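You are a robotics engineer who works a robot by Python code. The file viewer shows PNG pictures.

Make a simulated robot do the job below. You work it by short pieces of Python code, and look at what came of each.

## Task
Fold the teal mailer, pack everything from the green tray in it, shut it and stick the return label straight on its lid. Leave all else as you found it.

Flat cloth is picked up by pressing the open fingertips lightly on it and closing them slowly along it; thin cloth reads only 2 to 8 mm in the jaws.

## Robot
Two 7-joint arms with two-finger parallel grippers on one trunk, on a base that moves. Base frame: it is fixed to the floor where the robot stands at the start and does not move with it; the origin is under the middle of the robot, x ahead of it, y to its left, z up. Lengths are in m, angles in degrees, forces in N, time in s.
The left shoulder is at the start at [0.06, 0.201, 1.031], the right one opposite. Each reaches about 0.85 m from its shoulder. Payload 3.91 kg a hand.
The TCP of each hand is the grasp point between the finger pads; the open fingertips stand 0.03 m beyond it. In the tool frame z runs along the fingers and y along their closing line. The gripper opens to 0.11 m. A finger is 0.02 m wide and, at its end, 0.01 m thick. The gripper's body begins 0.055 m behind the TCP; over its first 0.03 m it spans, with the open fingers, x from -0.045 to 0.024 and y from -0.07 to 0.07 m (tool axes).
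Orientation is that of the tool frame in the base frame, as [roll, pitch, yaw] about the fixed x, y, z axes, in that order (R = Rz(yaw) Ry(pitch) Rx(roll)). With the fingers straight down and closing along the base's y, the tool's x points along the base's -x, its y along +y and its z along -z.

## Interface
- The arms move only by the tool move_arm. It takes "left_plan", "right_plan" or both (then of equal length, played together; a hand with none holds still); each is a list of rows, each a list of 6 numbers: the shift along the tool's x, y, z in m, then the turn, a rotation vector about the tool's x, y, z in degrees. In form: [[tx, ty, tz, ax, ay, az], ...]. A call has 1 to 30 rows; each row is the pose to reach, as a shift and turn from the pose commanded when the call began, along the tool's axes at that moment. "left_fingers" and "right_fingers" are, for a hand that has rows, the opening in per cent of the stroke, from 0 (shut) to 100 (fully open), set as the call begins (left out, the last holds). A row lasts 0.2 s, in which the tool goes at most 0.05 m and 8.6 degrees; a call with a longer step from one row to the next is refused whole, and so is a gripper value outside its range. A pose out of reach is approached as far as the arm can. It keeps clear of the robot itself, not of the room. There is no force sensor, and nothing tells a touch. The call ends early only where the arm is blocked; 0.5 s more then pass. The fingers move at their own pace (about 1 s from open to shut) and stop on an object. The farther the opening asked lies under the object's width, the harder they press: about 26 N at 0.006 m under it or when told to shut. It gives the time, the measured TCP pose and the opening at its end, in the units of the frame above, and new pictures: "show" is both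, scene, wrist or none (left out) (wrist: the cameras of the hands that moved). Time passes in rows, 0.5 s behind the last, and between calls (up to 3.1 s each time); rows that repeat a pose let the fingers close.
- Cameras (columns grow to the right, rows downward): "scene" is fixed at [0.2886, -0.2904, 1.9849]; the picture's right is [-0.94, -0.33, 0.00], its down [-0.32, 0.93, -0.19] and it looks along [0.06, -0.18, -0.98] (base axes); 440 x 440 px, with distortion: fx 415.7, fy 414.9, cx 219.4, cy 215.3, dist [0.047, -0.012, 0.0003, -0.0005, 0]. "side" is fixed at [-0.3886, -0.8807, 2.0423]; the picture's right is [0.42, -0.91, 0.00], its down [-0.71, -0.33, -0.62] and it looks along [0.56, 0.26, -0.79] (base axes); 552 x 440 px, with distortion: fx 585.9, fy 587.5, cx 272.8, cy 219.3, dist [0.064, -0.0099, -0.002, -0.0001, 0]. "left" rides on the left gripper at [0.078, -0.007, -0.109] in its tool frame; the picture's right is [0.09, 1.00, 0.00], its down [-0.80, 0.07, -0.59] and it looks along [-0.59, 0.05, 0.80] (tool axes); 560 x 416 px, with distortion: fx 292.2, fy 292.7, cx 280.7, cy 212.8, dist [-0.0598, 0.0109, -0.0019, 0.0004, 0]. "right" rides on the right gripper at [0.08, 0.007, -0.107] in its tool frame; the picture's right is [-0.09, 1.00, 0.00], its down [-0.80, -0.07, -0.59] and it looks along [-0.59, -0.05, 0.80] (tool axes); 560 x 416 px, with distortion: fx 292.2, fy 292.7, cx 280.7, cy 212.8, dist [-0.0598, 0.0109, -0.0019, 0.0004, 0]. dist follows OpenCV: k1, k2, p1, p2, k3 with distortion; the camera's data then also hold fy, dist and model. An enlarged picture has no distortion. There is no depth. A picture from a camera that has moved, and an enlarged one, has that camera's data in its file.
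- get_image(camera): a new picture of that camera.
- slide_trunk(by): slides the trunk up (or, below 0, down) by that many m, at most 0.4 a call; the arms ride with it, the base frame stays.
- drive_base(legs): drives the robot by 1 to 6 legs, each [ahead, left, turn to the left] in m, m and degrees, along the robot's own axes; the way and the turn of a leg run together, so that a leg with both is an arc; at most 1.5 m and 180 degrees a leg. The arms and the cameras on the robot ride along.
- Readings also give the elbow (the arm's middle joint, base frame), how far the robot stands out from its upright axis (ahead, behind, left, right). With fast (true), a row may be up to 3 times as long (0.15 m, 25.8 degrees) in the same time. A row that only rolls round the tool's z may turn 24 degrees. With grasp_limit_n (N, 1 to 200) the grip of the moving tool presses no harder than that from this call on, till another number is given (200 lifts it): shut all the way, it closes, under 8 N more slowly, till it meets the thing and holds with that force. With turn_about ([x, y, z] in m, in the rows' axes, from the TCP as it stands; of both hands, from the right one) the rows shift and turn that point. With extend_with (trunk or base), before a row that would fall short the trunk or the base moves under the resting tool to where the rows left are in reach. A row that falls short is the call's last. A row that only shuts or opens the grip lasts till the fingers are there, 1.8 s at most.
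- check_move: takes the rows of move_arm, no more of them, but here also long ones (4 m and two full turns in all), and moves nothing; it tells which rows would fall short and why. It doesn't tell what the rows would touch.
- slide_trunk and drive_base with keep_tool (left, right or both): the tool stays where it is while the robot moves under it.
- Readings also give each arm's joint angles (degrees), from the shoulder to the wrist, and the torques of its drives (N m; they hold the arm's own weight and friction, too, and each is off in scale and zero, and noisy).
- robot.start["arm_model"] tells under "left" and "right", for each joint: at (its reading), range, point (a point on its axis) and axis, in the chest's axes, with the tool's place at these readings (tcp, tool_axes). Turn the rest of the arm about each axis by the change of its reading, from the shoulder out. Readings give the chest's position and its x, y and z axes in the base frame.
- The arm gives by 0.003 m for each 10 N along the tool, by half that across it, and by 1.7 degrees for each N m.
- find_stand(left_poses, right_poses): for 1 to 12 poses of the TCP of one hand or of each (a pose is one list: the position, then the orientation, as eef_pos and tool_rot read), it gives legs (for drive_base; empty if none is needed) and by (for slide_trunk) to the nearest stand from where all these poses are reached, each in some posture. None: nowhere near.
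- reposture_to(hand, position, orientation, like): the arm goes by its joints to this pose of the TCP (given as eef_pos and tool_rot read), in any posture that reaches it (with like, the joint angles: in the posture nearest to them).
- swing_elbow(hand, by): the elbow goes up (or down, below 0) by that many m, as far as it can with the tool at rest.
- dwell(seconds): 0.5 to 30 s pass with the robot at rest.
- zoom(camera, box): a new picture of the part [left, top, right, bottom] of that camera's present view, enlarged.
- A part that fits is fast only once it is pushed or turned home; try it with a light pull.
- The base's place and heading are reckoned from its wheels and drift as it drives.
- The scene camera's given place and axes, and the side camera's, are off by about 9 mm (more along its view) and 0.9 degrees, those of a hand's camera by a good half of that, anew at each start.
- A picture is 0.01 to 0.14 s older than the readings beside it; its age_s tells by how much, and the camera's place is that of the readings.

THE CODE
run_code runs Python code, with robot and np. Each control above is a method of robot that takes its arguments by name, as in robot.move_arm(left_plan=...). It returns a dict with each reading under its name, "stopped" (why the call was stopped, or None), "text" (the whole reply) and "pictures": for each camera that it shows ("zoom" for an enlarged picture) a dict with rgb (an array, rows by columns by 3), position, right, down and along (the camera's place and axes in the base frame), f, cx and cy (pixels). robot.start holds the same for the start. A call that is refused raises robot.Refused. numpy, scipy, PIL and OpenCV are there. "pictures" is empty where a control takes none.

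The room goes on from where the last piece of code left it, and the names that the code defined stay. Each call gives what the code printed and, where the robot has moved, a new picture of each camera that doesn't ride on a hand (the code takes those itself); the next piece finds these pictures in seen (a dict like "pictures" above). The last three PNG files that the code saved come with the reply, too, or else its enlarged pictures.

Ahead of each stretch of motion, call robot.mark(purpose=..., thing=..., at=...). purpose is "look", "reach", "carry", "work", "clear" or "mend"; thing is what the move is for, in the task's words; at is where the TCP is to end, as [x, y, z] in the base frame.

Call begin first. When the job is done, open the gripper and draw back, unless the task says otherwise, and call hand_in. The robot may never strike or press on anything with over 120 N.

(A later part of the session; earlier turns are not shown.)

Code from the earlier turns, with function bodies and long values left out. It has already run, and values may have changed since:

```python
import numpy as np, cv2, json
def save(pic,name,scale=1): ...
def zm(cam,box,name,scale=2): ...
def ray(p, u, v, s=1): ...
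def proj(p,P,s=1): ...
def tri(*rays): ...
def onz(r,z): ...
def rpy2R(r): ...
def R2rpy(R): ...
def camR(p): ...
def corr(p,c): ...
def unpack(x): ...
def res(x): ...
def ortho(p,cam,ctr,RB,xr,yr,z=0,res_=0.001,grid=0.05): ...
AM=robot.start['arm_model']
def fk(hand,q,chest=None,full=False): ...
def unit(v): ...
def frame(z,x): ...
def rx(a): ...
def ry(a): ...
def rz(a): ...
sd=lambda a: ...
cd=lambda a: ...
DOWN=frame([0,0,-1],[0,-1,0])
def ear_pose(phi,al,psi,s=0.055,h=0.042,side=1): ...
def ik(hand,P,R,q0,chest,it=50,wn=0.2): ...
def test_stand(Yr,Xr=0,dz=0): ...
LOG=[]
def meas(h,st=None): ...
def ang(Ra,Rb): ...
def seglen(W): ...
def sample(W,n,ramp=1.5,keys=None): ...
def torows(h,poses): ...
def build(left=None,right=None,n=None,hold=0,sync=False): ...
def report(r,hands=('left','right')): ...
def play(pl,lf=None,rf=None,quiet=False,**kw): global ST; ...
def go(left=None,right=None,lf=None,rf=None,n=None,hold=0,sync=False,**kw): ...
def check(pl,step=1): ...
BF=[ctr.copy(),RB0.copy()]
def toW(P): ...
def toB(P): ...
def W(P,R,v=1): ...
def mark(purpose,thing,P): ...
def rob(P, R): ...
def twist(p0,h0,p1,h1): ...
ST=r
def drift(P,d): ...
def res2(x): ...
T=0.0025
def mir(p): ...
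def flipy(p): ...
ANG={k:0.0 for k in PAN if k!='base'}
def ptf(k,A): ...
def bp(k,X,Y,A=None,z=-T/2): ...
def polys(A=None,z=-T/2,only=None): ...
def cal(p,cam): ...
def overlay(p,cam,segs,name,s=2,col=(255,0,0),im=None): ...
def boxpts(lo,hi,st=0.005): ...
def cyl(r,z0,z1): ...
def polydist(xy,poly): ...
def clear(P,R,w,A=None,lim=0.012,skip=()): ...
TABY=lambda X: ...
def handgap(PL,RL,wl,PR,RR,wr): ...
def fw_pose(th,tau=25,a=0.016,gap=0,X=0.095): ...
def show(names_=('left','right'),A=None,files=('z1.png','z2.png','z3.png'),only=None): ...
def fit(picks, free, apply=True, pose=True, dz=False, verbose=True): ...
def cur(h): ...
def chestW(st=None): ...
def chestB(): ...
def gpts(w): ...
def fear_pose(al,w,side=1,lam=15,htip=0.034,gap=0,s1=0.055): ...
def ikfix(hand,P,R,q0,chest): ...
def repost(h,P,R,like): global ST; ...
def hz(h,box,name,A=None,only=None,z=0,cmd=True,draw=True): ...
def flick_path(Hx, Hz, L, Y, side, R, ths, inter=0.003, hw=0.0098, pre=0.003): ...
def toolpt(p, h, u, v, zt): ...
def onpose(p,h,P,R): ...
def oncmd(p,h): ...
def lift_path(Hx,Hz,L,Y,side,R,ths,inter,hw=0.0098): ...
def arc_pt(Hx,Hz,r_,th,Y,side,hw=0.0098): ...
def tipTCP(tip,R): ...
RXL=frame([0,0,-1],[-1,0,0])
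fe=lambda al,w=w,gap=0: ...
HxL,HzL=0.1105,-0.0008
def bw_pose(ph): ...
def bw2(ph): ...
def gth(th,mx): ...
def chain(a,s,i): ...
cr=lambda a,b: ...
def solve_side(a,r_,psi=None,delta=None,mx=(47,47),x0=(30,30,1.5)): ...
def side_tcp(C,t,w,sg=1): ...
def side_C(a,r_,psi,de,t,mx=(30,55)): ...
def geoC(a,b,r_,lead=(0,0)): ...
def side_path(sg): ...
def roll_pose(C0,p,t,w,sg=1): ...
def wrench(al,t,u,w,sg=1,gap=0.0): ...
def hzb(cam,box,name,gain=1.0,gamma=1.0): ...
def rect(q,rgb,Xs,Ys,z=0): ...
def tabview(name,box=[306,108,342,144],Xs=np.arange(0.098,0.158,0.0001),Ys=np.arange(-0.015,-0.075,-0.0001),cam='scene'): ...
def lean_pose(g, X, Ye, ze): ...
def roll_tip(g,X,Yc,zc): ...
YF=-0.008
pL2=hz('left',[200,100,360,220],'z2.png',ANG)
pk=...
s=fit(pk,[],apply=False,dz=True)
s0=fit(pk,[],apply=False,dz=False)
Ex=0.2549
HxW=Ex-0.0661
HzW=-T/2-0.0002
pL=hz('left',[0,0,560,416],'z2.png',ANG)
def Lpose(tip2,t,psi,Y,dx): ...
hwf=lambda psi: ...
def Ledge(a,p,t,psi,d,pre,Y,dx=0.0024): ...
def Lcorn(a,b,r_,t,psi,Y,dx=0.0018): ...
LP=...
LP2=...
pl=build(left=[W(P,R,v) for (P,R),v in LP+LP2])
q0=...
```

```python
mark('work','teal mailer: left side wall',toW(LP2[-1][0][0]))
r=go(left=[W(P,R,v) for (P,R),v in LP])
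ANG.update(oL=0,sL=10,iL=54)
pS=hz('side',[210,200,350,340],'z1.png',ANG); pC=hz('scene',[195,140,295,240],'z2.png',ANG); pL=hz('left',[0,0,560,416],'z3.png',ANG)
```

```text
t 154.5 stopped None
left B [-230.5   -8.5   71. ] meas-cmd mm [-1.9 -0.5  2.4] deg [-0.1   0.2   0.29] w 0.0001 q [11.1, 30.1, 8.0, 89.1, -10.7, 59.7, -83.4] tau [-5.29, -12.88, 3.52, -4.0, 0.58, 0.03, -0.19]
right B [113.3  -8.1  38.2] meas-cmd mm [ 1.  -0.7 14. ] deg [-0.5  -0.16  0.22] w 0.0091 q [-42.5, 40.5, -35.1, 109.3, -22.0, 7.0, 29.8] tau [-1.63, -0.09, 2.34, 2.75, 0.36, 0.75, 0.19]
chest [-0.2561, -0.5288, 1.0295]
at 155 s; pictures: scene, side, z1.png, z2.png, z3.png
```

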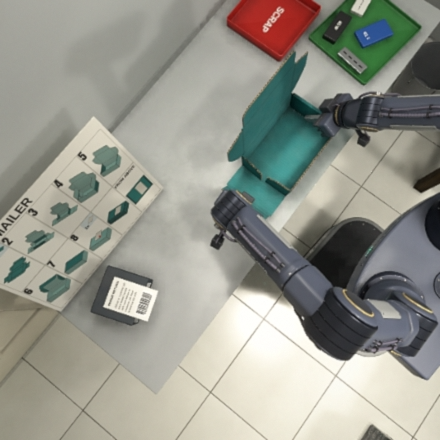

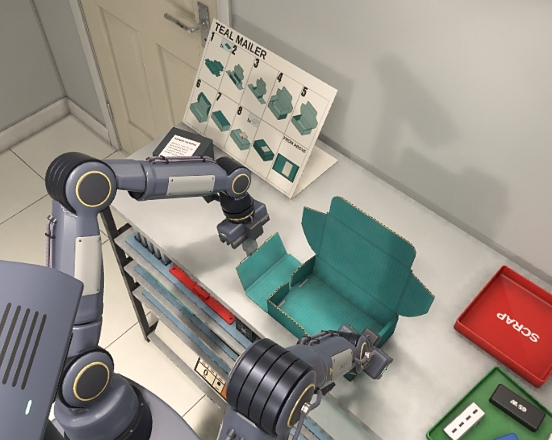

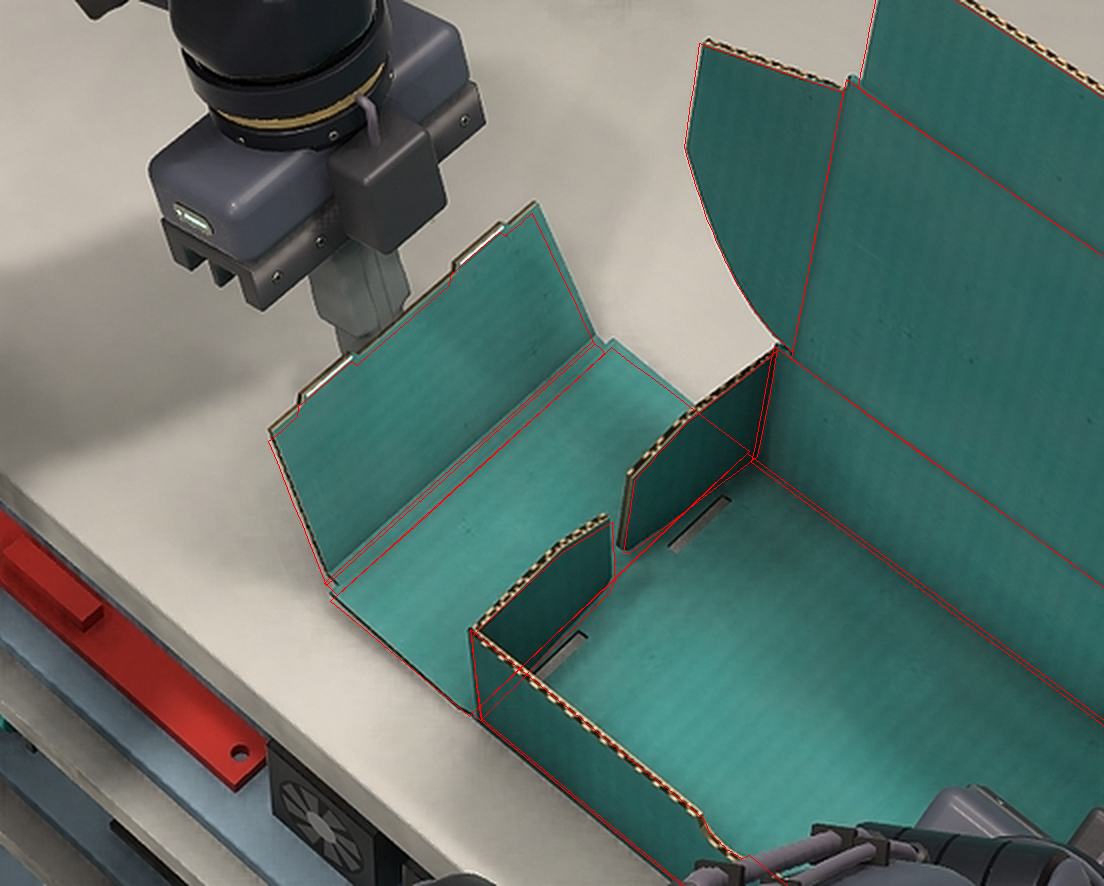

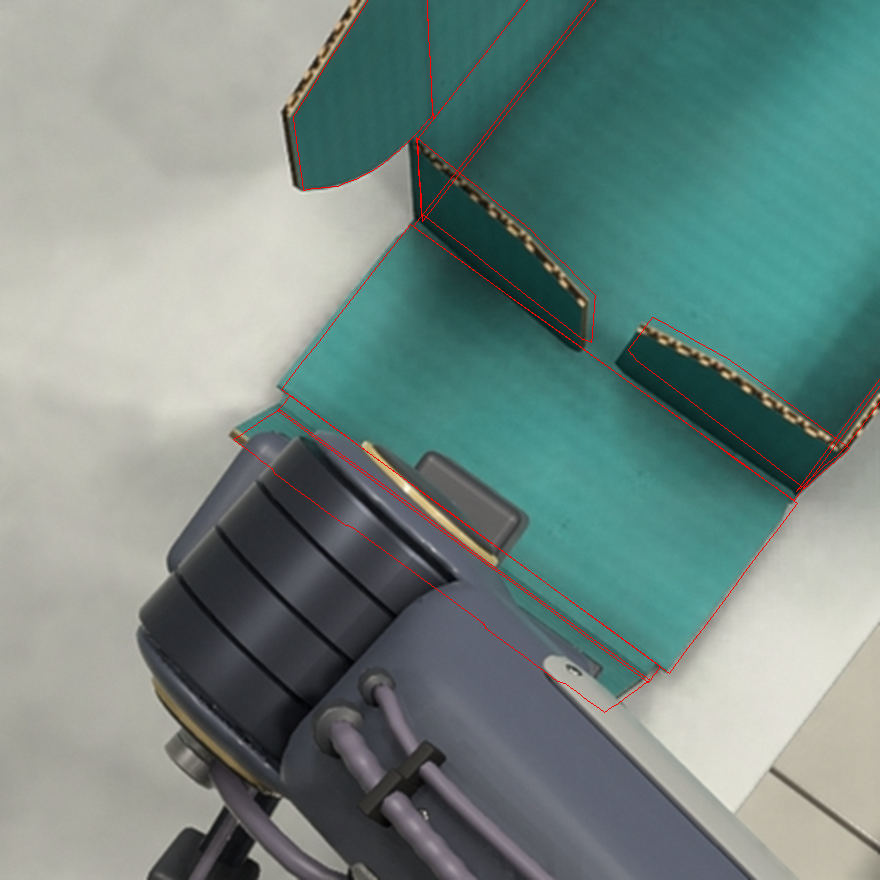

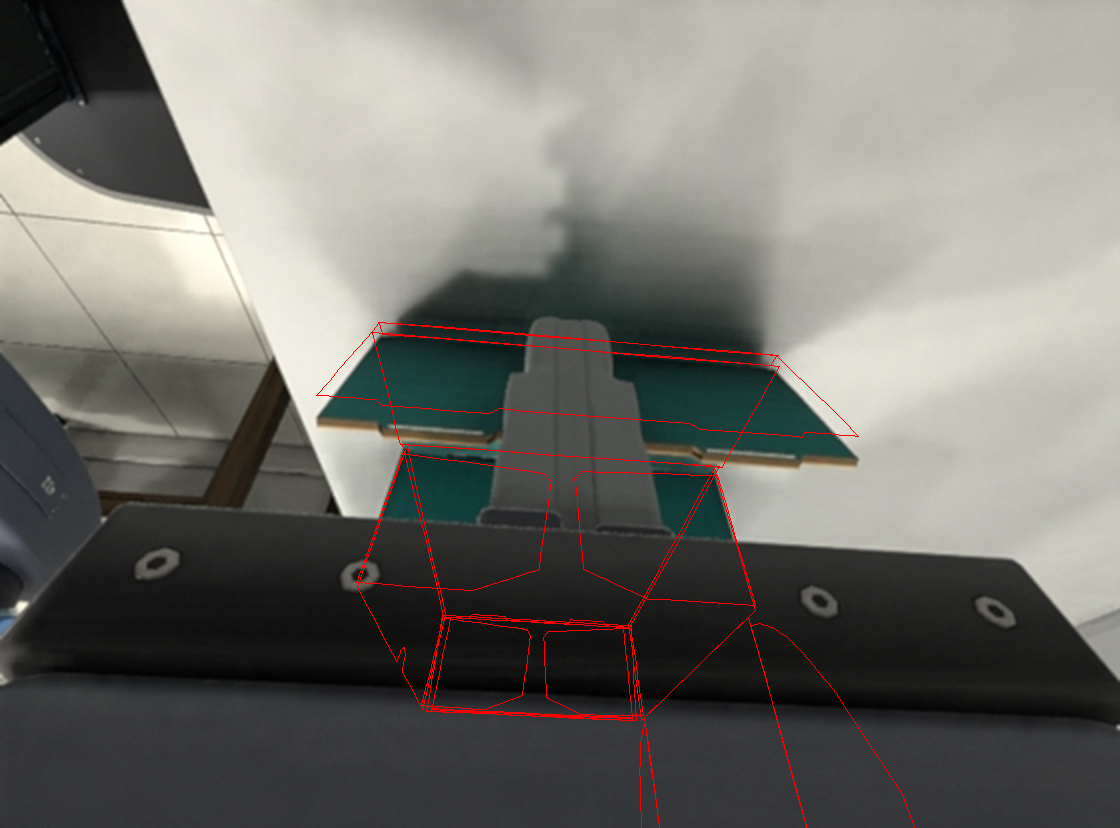

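```python
r=go(left=[W(P,R,v) for (P,R),v in LP2])
ANG.update(oL=41,sL=17,iL=53)
pS=hz('side',[220,200,360,340],'z1.png',ANG); pC=hz('scene',[205,140,305,240],'z2.png',ANG); pL=hz('left',[0,0,560,416],'z3.png',ANG)
```

```text
t 157.8 stopped None
left B [-162.5    2.2  126.4] meas-cmd mm [-1.1  0.2  2.2] deg [-0.1   0.1   0.32] w 0.0001 q [-20.1, 33.4, -13.7, 80.5, -13.2, 70.3, 19.0] tau [-4.89, -12.49, 1.61, -6.14, 0.25, -0.62, -0.18]
right B [112.3  -7.2  36.1] meas-cmd mm [-0.   0.2 11.9] deg [-0.7  -0.16 -0.48] w 0.0091 q [-42.8, 40.8, -35.4, 109.0, -21.7, 7.6, 30.3] tau [-1.38, 0.2, 2.4, 2.78, 0.14, 0.61, -0.11]
chest [-0.2564, -0.5292, 1.0295]
at 158 s; pictures: scene, side, z1.png, z2.png, z3.png
```

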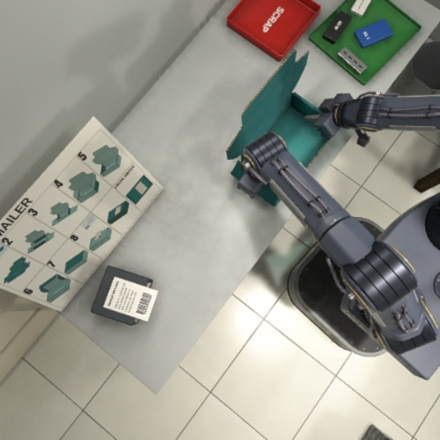

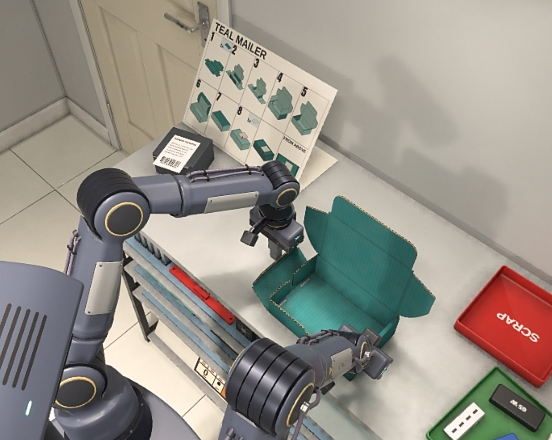

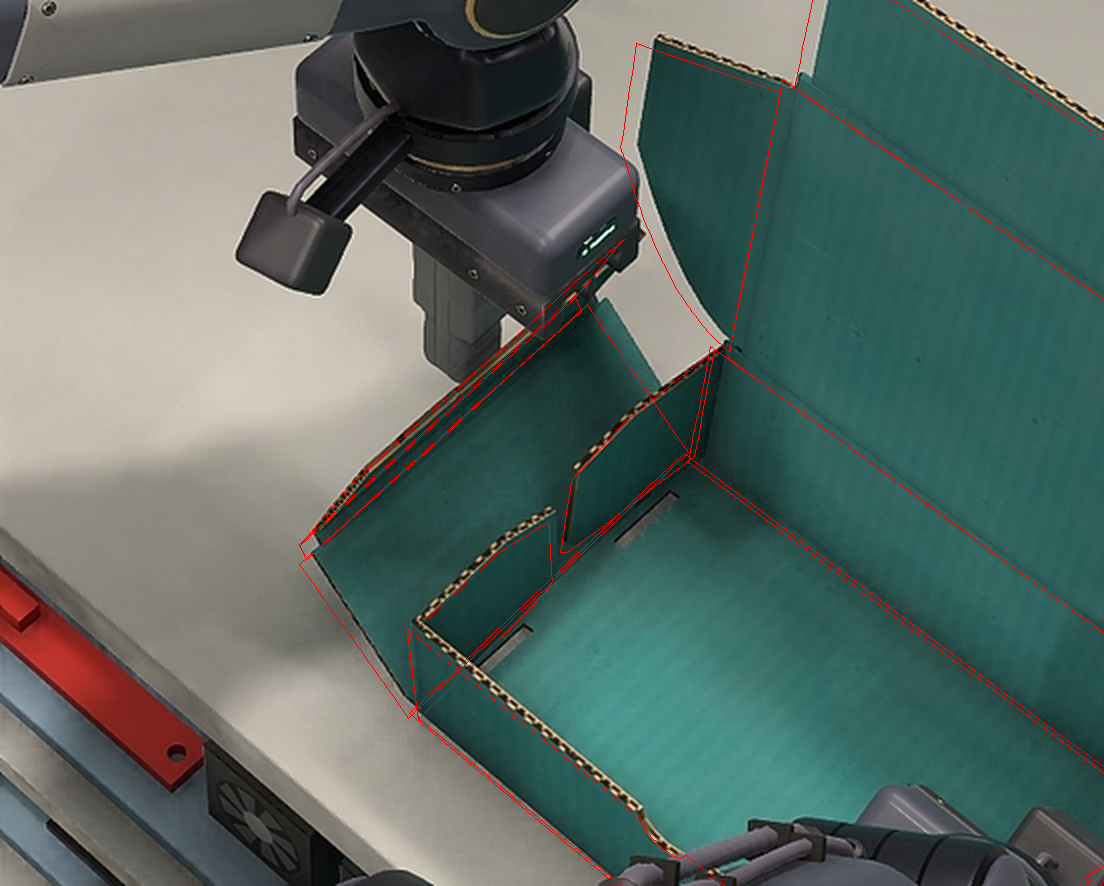

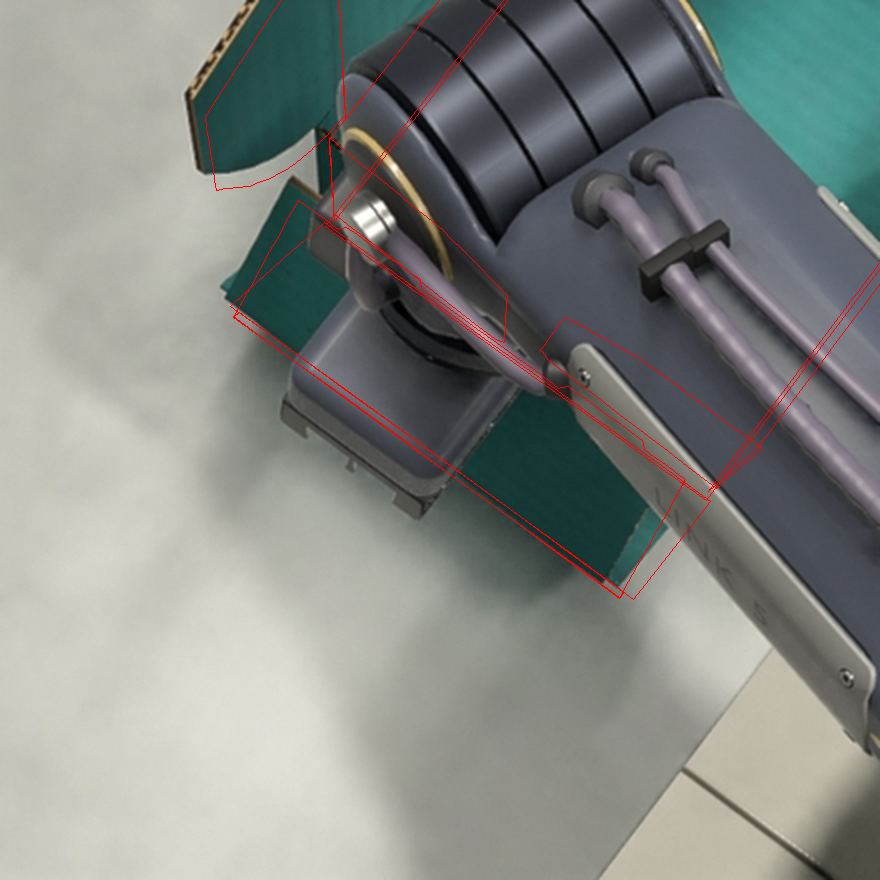

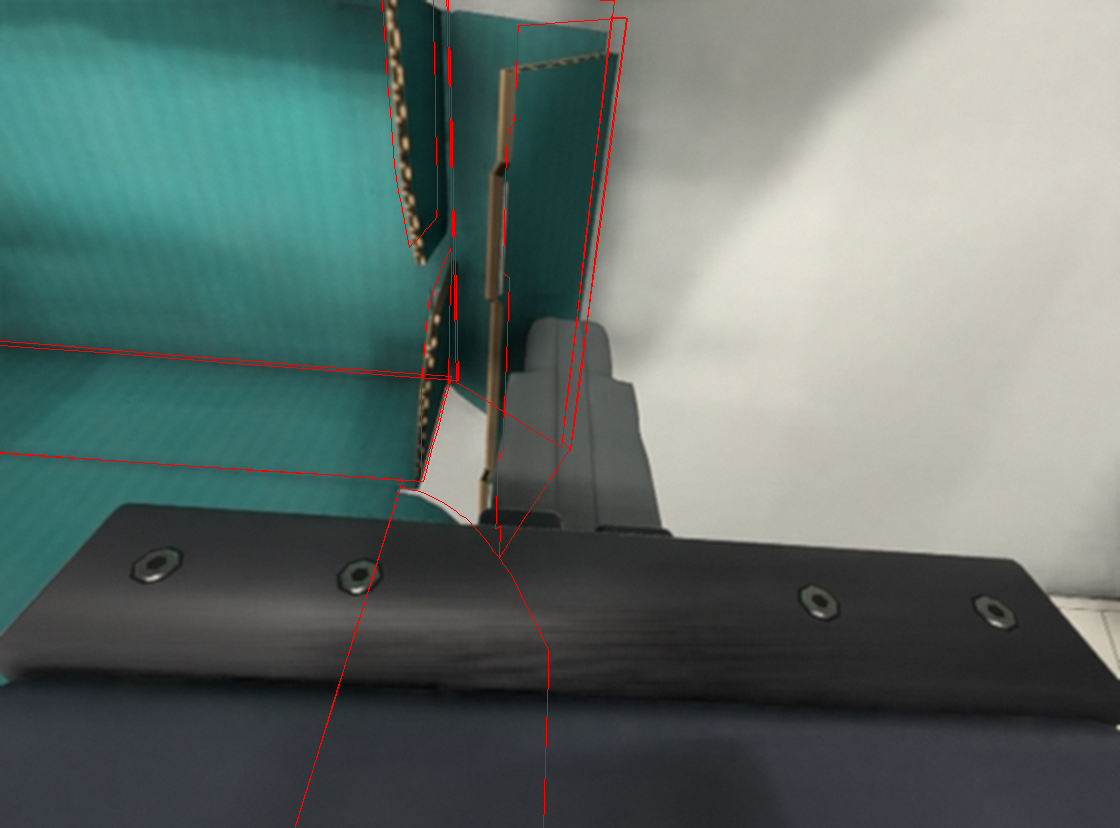

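```python
pR=hz('side',[360,280,450,370],'z1.png',ANG)
pk=[('side',pS,417,624,'fw',-113,-142.2,-T/2),('side',pS,551,510,'eFL',-183,-124.5,-T/2),('side',pS,577,466,'eBL',-183,124.5,-T/2),('side',pS,657,38,'dL',-164,260,-T/2),('side',pS,639,144,'dL',-164,207,-T/2),('side',pS,312,556,'oL',-184.5,-75.5,-T/2),('side',pS,604,298,'oL',-184.5,75.5,0),('side',pS,725,346,'bw',-113,142.5,-T/2),
('scene',pC,189,93,'dL',-164,260,-T/2),('scene',pC,203,173,'dL',-164,207,-T/2),('scene',pC,221,287,'oL',-184.5,75.5,-T/2),('scene',pC,291,179,'iL',-257.4,68.3,-T/2),('scene',pC,618,587,'oL',-184.5,-75.5,-T/2),('scene',pC,604,581,'iL',-191.3,-72,-T/2),
('left',pL,610,32,'oL',-184.5,-75.5,-T/2),('left',pL,613,55,'iL',-191.3,-72,-T/2),('left',pL,508,69,'iL',-257.4,-68.3,-T/2),('left',pL,422,260,'eFL',-183,-124.5,-T/2),('left',pL,450,383,'oL',-117,75.5,0),('left',pL,419,482,'bw',-113,142.5,-T/2)]
s=fit(pk,['oL','sL','iL','fw','bw','eFL','eBL'],apply=False)
s=fit(pk[:14],['oL','sL','iL','fw','bw','eFL','eBL'],apply=False)
s=fit(pk[14:],['oL','iL'],apply=False,dz=True)
```

```text
shift mm [ 1.5  2.4 -0. ] yaw -1.17 {'oL': np.float64(42.2), 'sL': np.float64(32.5), 'iL': np.float64(35.5), 'fw': np.float64(85.5), 'bw': np.float64(85.0), 'eFL': np.float64(87.7), 'eBL': np.float64(83.6)} res mm [1.1 0.6 0.9 0.3 0.6 0.6 1.  1.8 1.5 1.4 0.2 0.5 0.3 1.2 1.3 2.9 1.1 1.1 3.8 3.9]
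shift mm [ 1.6  3.  -0. ] yaw -0.89 {'oL': np.float64(42.1), 'sL': np.float64(22.9), 'iL': np.float64(46.2), 'fw': np.float64(85.6), 'bw': np.float64(84.8), 'eFL': np.float64(87.9), 'eBL': np.float64(83.6)} res mm [0.6 0.6 0.6 0.4 0.8 0.2 0.8 2.1 1.1 1.2 0.5 0.1 0.4 1. ]
shift mm [-1.5 -3.1 -4.3] yaw -3.7 {'oL': np.float64(50.4), 'iL': np.float64(42.5)} res mm [1.  0.9 0.  1.1 1.2 1.1]
at 158 s; pictures: z1.png
```

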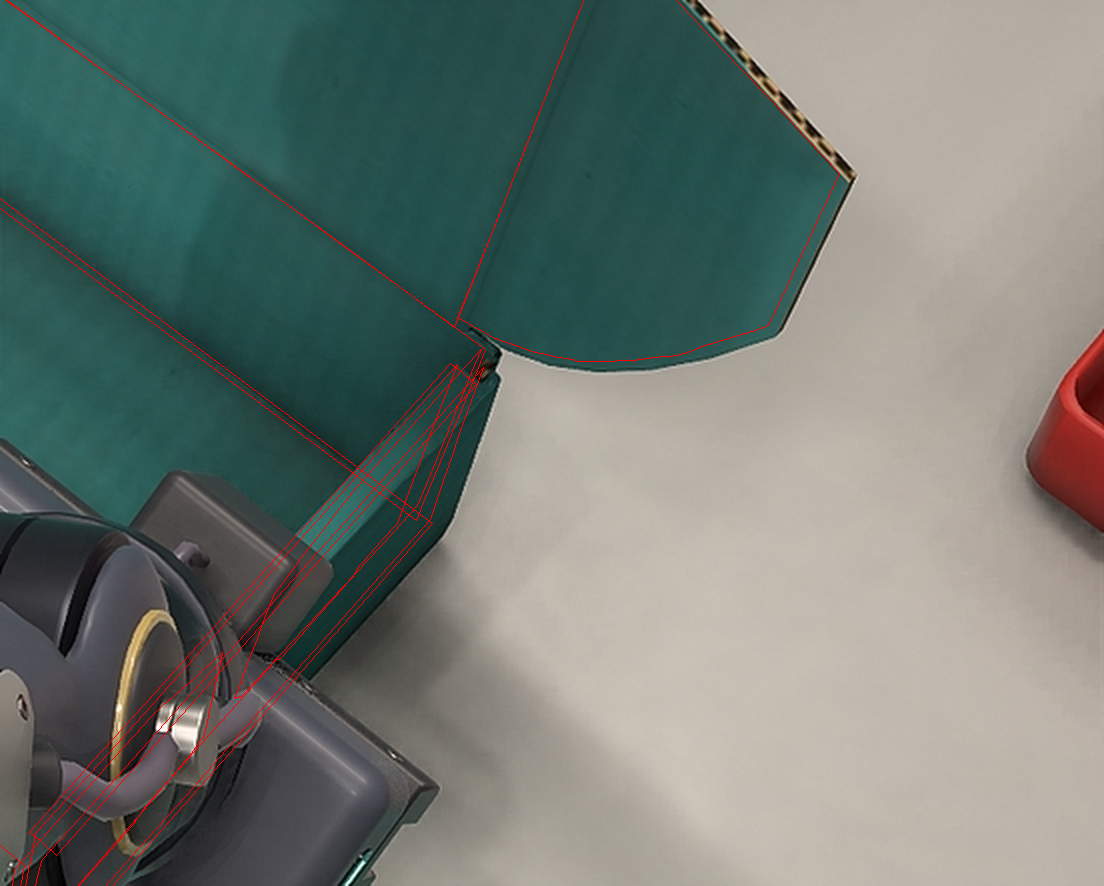

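```python
s=fit(pk[:14]+[('side',pR,853,178,'dR',164,260,-T/2),('side',pR,779,335,'dR',164,207,-T/2),('side',pR,494,351,'bw',113,142.5,-T/2)],['oL','sL','iL','fw','bw','eFL','eBL'],apply=True)
a,s_,i=ANG['oL'],ANG['sL'],ANG['iL']; h0,h1,h2,d,n=chain(a,s_,i); PL,RL=cur('left')
for nm,P in (('cmd',PL),('meas',toB(meas('left')[0]))):
    C=(P+DOWN@np.array([0,-0.0065,0.0265]))[[0,2]]*[-1,1]; print(nm,C,'r',(C-h2)@d,'gap',(C-h2)@n-T/2-0.0035,'p',a+s_+i)
r_=(C-h2)@d
h0,h1,h2,d,n=chain(49,30,66); Ct=h2+(r_-0.001)*d+(T/2+0.0035)*n; print('target',Ct)
C0=(PL+DOWN@np.array([0,-0.0065,0.0265]))[[0,2]]*[-1,1]; dC=Ct-C-[-0.030,0]; print('TCP shift',dC)
tgt=PL+np.array([-dC[0],-0.001,dC[1]])
mark('work','teal mailer: left side wall',toW(tgt))
r=play(build(left=[W(tgt,DOWN)],n=3,hold=2),lf=100*0.060/0.11)
ANG.update(oL=49,sL=30,iL=66)
pS=hz('side',[220,200,360,340],'z1.png',ANG); pL=hz('left',[0,0,560,416],'z3.png',ANG)
```

```text
shift mm [ 1.1  2.5 -0. ] yaw -1.06 {'oL': np.float64(42.6), 'sL': np.float64(23.8), 'iL': np.float64(44.4), 'fw': np.float64(85.9), 'bw': np.float64(84.8), 'eFL': np.float64(88.1), 'eBL': np.float64(83.9)} res mm [1.2 0.5 0.8 0.6 0.9 0.6 0.7 2.  1.  1.  0.3 0.  0.4 1.1 0.6 0.6 1.3]
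cmd [0.1559 0.0977] r 0.048222875730695426 gap -0.0006622805855984975 p 110.7869334883179
meas [0.1571 0.0999] r 0.04990970509249369 gap 0.0012057540064923443 p 110.7869334883179
target [0.125  0.0888]
TCP shift [-0.0021 -0.0111]
t 158.8 stopped None
left B [-159.7   -4.3  114.3] meas-cmd mm [0.7 0.2 1.2] deg [-0.    0.1   0.37] w 0.0593 q [-19.8, 34.2, -13.5, 81.7, -13.4, 68.4, 18.5] tau [-4.56, -12.95, 1.91, -4.88, 0.24, 0.06, -0.29]
right B [111.3  -7.5  36. ] meas-cmd mm [-0.   0.3 11.8] deg [-0.9  -0.17 -0.38] w 0.0091 q [-42.6, 40.7, -35.2, 109.0, -21.8, 7.7, 30.2] tau [-1.2, -0.56, 3.26, 2.53, 0.13, 1.01, -0.12]
chest [-0.2562, -0.5292, 1.0295]
at 159 s; pictures: scene, side, z1.png, z3.png
```

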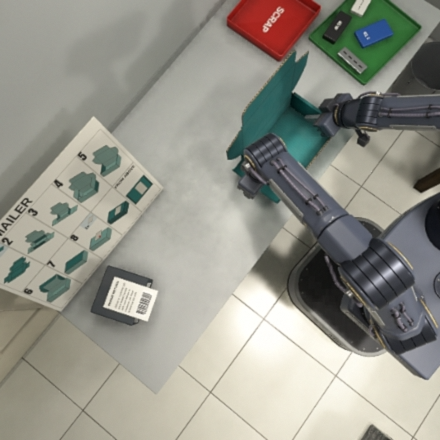

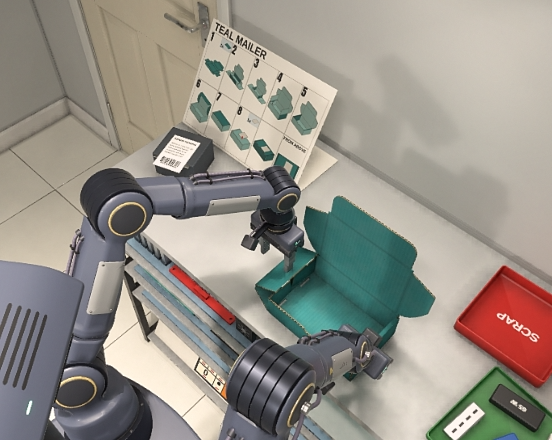

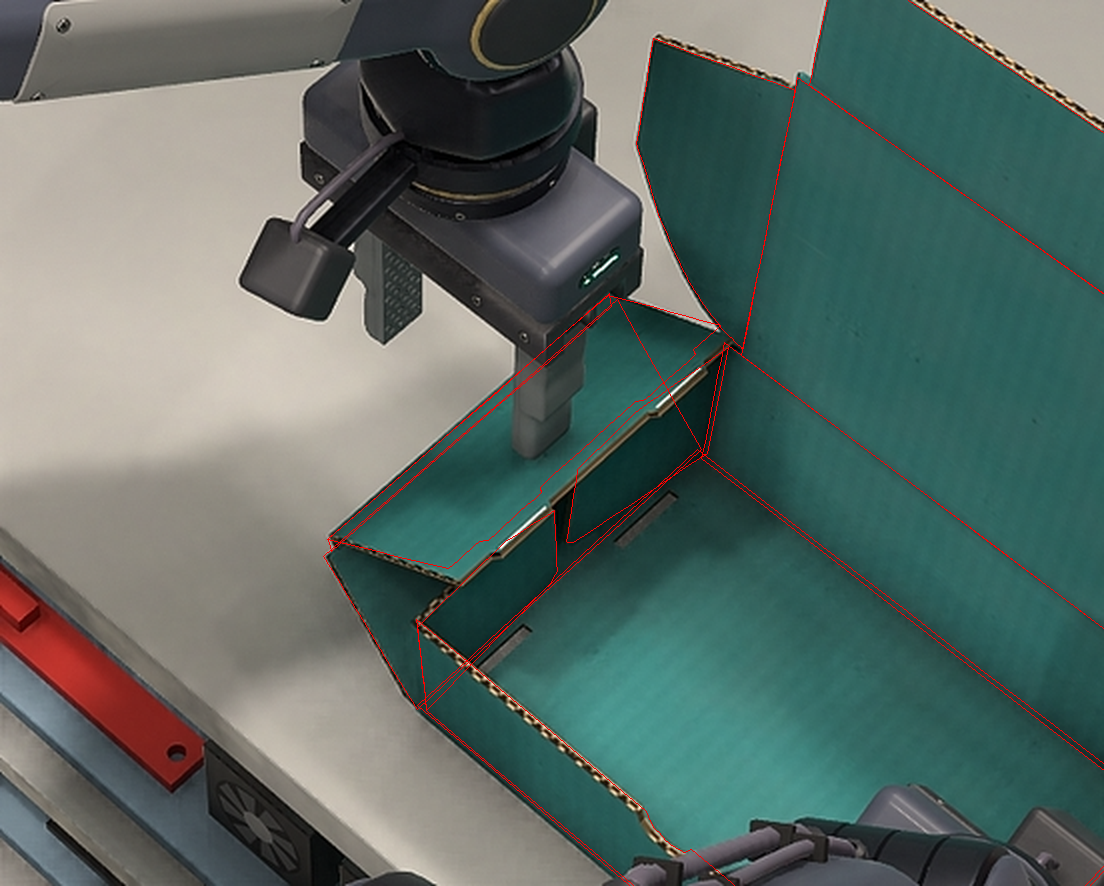

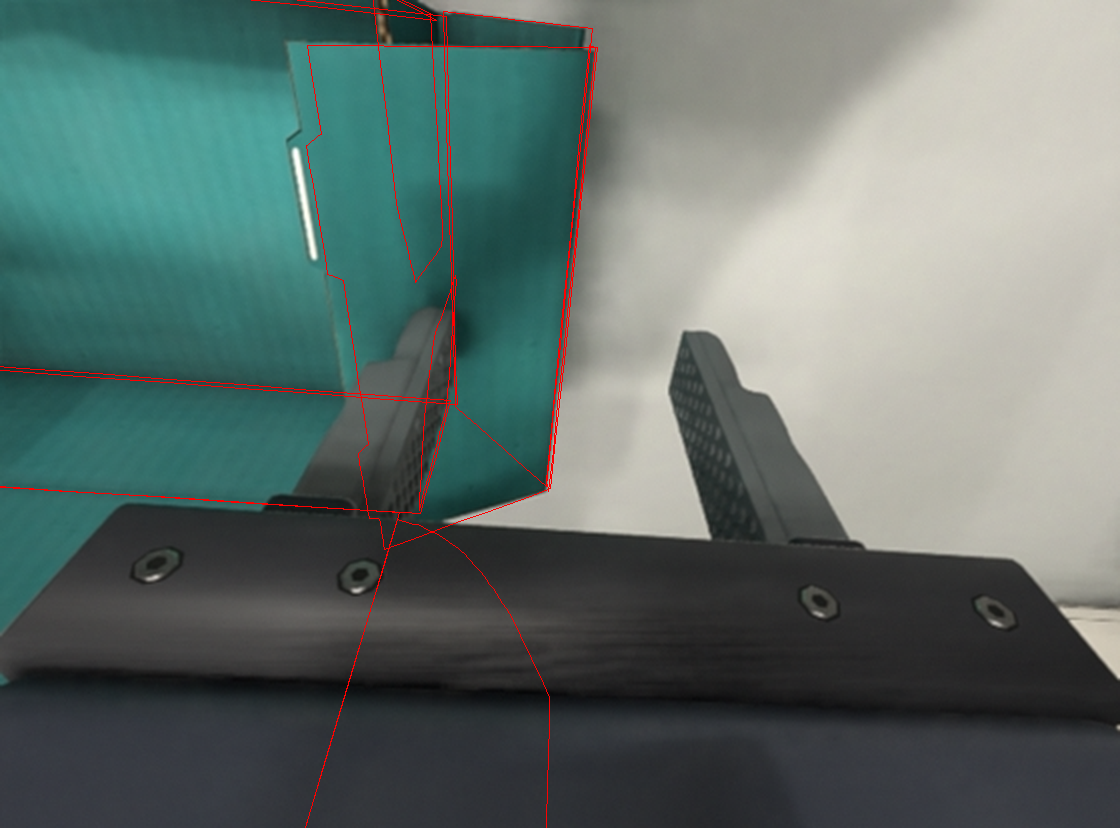

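```python
pk=[('side',pS,417,623,'fw',-113,-142.2,-T/2),('side',pS,657,38,'dL',-164,260,-T/2),('side',pS,328,555,'oL',-184.5,-75.5,-T/2),('side',pS,333,539,'iL',-191.3,-72,-T/2),('side',pS,457,583,'iL',-257.4,-68.3,-T/2),('side',pS,726,338,'iL',-257.4,68.3,-T/2),('side',pS,613,295,'iL',-191.3,72,-T),
('left',pL,588,29,'oL',-184.5,-75.5,-T/2),('left',pL,589,48,'iL',-191.3,-72,-T/2),('left',pL,287,42,'iL',-257.4,-68.3,-T),('left',pL,549,490,'iL',-191.3,72,-T)]
s=fit(pk,['oL','sL','iL'],apply=False); a,s_,i=s.x[4:7]; ANG.update(oL=a,sL=s_,iL=i)
h0,h1,h2,d,n=chain(a,s_,i); PL,RL=cur('left')
C=(PL+DOWN@np.array([0,-0.0365,0.0265]))[[0,2]]*[-1,1]; print('C',C,'r',(C-h2)@d,'gap',(C-h2)@n-T/2-0.0035,'p',a+s_+i)
RP=[roll_pose(C,a+s_+i,t,0.06,-1) for t in (9,18,27,36,45,54)]
RP=[(P+np.array([0.0006,0,-0.0005])*(k+1)/6+[0,PL[1]*(1-(k+1)/6),0],R) for k,(P,R) in enumerate(RP)]
for P,R in RP: print(np.round(P*1000,1),{k:float(v) for k,v in clear(P,R,0.06,ANG,0.02).items()})
print(wrench(53,54,0.057,0.028,-1)[0])
r=check(build(left=[W(P,R) for P,R in RP]))
q0=ST['left_joint angles']
for P,R in RP[2::3]:
    q0,e1,e2,pp=ik('left',P,R,q0,chestB()); print(np.round(q0),np.round(pp[3],3),np.round(pp[5],3))
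```

```text
shift mm [ 1.2  0.2 -0. ] yaw 0.08 {'oL': np.float64(49.2), 'sL': np.float64(39.4), 'iL': np.float64(60.6)} res mm [0.3 0.4 1.5 0.9 0.9 1.4 1.1 0.5 0.4 0.5 1.3]
C [0.1239 0.0866] r 0.046956203352537765 gap 0.0015487205932103493 p 149.27382643250786
[-164.4   -3.7  106.7] {('fm', 'iL'): 0.4}
[-167.5   -3.    99.8] {('fm', 'iL'): 0.6}
[-169.5   -2.2   92.5] {('fm', 'iL'): 1.0}
[-170.8   -1.5   85.6] {('fp', 'oL'): 16.7, ('fp', 'sL'): 16.7, ('fm', 'iL'): 1.1}
[-171.2   -0.7   78.9] {('fp', 'oL'): 15.7, ('fp', 'sL'): 16.3, ('fm', 'iL'): 0.9}
[-170.6    0.    72.2] {('fp', 'oL'): 14.2, ('fp', 'sL'): 17.4, ('fm', 'iL'): 0.8}
[-0.1676  0.      0.0725]
every row is in reach
[ 2. 32. -0. 85.  8. 61. -2.] [-0.321 -0.275  0.415] [-0.263 -0.002  0.275]
[ 14.  38.  -1.  86.  38.  67. -30.] [-0.353 -0.249  0.38 ] [-0.336  0.     0.193]
at 159 s; pictures: scene, side
```

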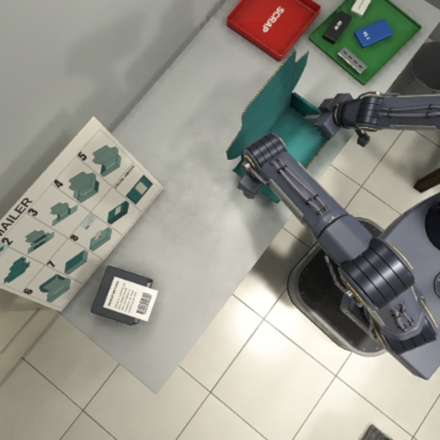

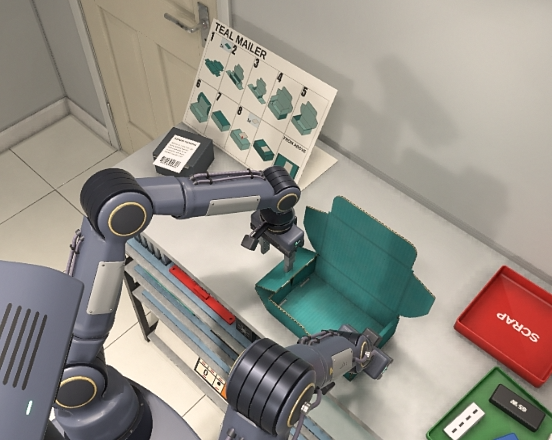

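```python
mark('work','teal mailer: left side wall',toW(RP[-1][0]))
r=go(left=[W(P,R,0.85) for P,R in RP],quiet=True)
P,R=wrench(53,54,0.057,0.028,-1)
r=play(build(left=[W(P+[0.0005,0,0],R)],n=2,hold=1),lf=100*0.028/0.11)
ANG.update(oL=53,sL=15,iL=95)
pS=hz('side',[220,210,340,330],'z1.png',ANG); pL=hz('left',[80,0,460,280],'z3.png',ANG)
```

```text
t 162.0 stopped None
left B [-169.5    0.6   73.4] meas-cmd mm [-2.4  0.6  0.9] deg [-0.2   0.1  -0.13] w 0.029 q [19.7, 38.5, 7.9, 86.0, 32.1, 64.5, -25.9] tau [-5.66, -16.38, 3.77, -4.04, 0.82, 0.37, -0.15]
right B [110.9  -7.5  35.6] meas-cmd mm [-0.4  0.3 11.4] deg [-1.1  -0.26 -0.24] w 0.0091 q [-42.4, 40.6, -35.0, 109.0, -21.8, 7.8, 30.0] tau [-1.31, -0.43, 3.15, 1.87, 0.24, 0.47, 0.0]
chest [-0.2558, -0.5289, 1.0294]
at 162 s; pictures: scene, side, z1.png, z3.png
```

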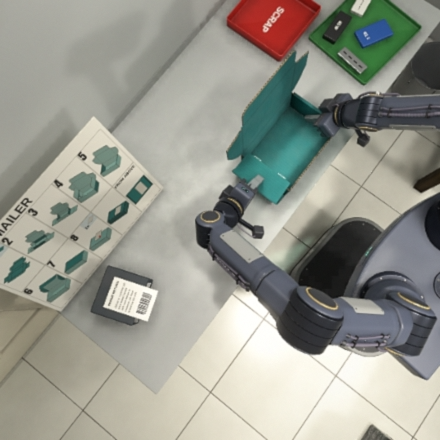

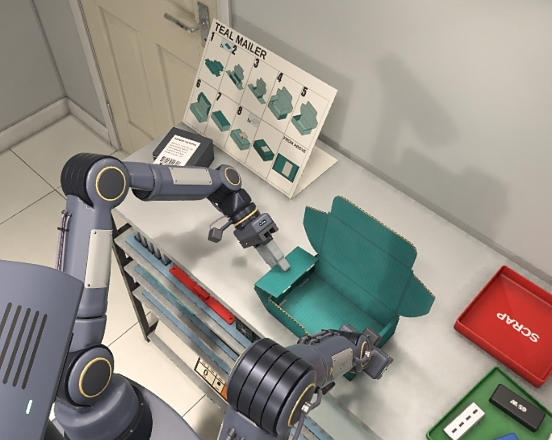

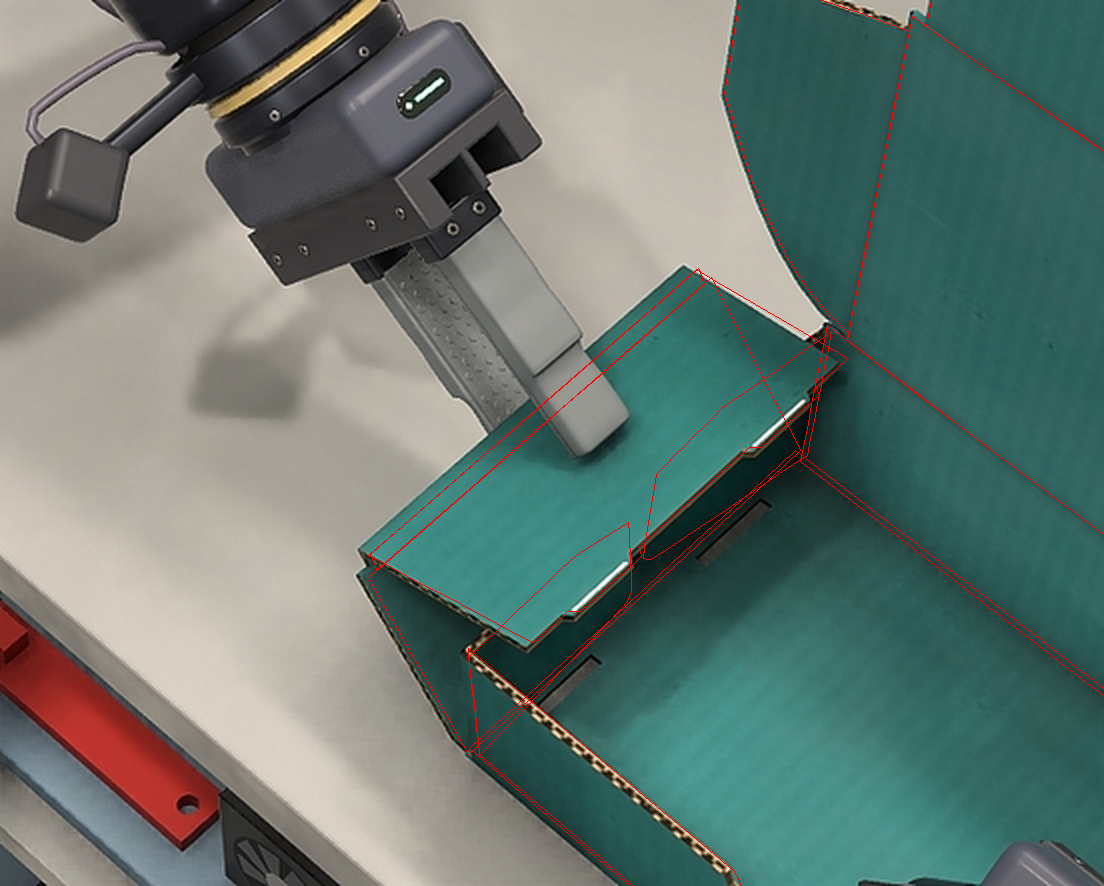

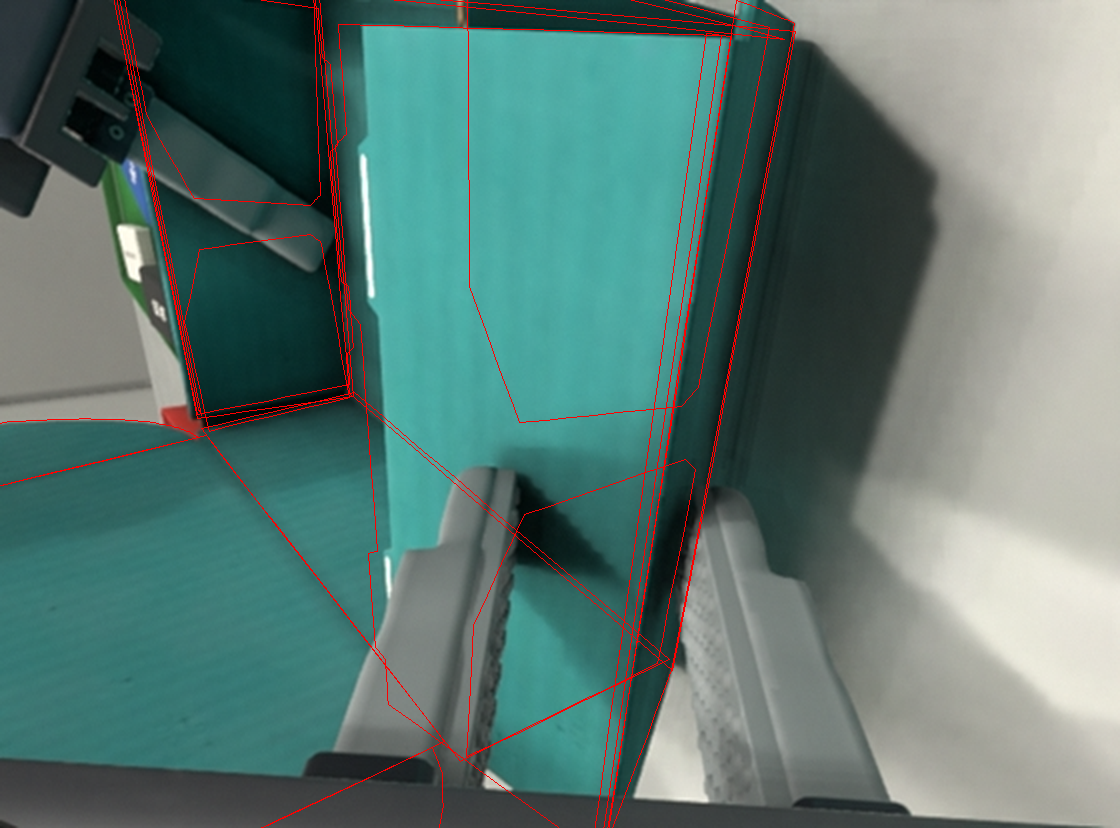

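```python
DX=np.array([0.001,0,0])
wp=[wrench(63,46,0.0572,0.028,-1),wrench(73,36,0.0575,0.028,-1),wrench(82,27,0.0572,0.028,-1),wrench(90,18,0.0560,0.028,-1)]
mark('work','teal mailer: left side wall',toW(wp[-1][0]))
r=go(left=[W(P+DX,R,0.6) for P,R in wp])
ANG.update(oL=90,sL=15,iL=100,eFL=90,eBL=90)
pS=hz('side',[240,220,360,340],'z1.png',ANG); pL=hz('left',[80,0,460,280],'z3.png',ANG)
print(toB(np.array(ST['right_elbow'])),toB(np.array(ST['left_elbow'])))
```

```text
t 164.2 stopped None
left B [-114.5    0.4   89.8] meas-cmd mm [-2.   0.4  2.2] deg [-0.    0.1   0.27] w 0.0283 q [-12.3, 35.7, -7.1, 84.1, 2.0, 59.2, 9.9] tau [-4.53, -12.02, 1.79, -4.79, 0.26, -0.26, -0.26]
right B [110.8  -7.5  35.6] meas-cmd mm [-0.5  0.2 11.4] deg [-1.1  -0.18 -0.18] w 0.009 q [-42.3, 40.7, -34.8, 108.9, -21.8, 7.9, 30.0] tau [-2.15, -0.43, 1.82, 2.66, 0.19, 0.29, 0.08]
chest [-0.2563, -0.5293, 1.0295]
[ 0.1337 -0.3262  0.4424] [-0.2676 -0.2646  0.4202]
at 164 s; pictures: scene, side, z1.png, z3.png
```

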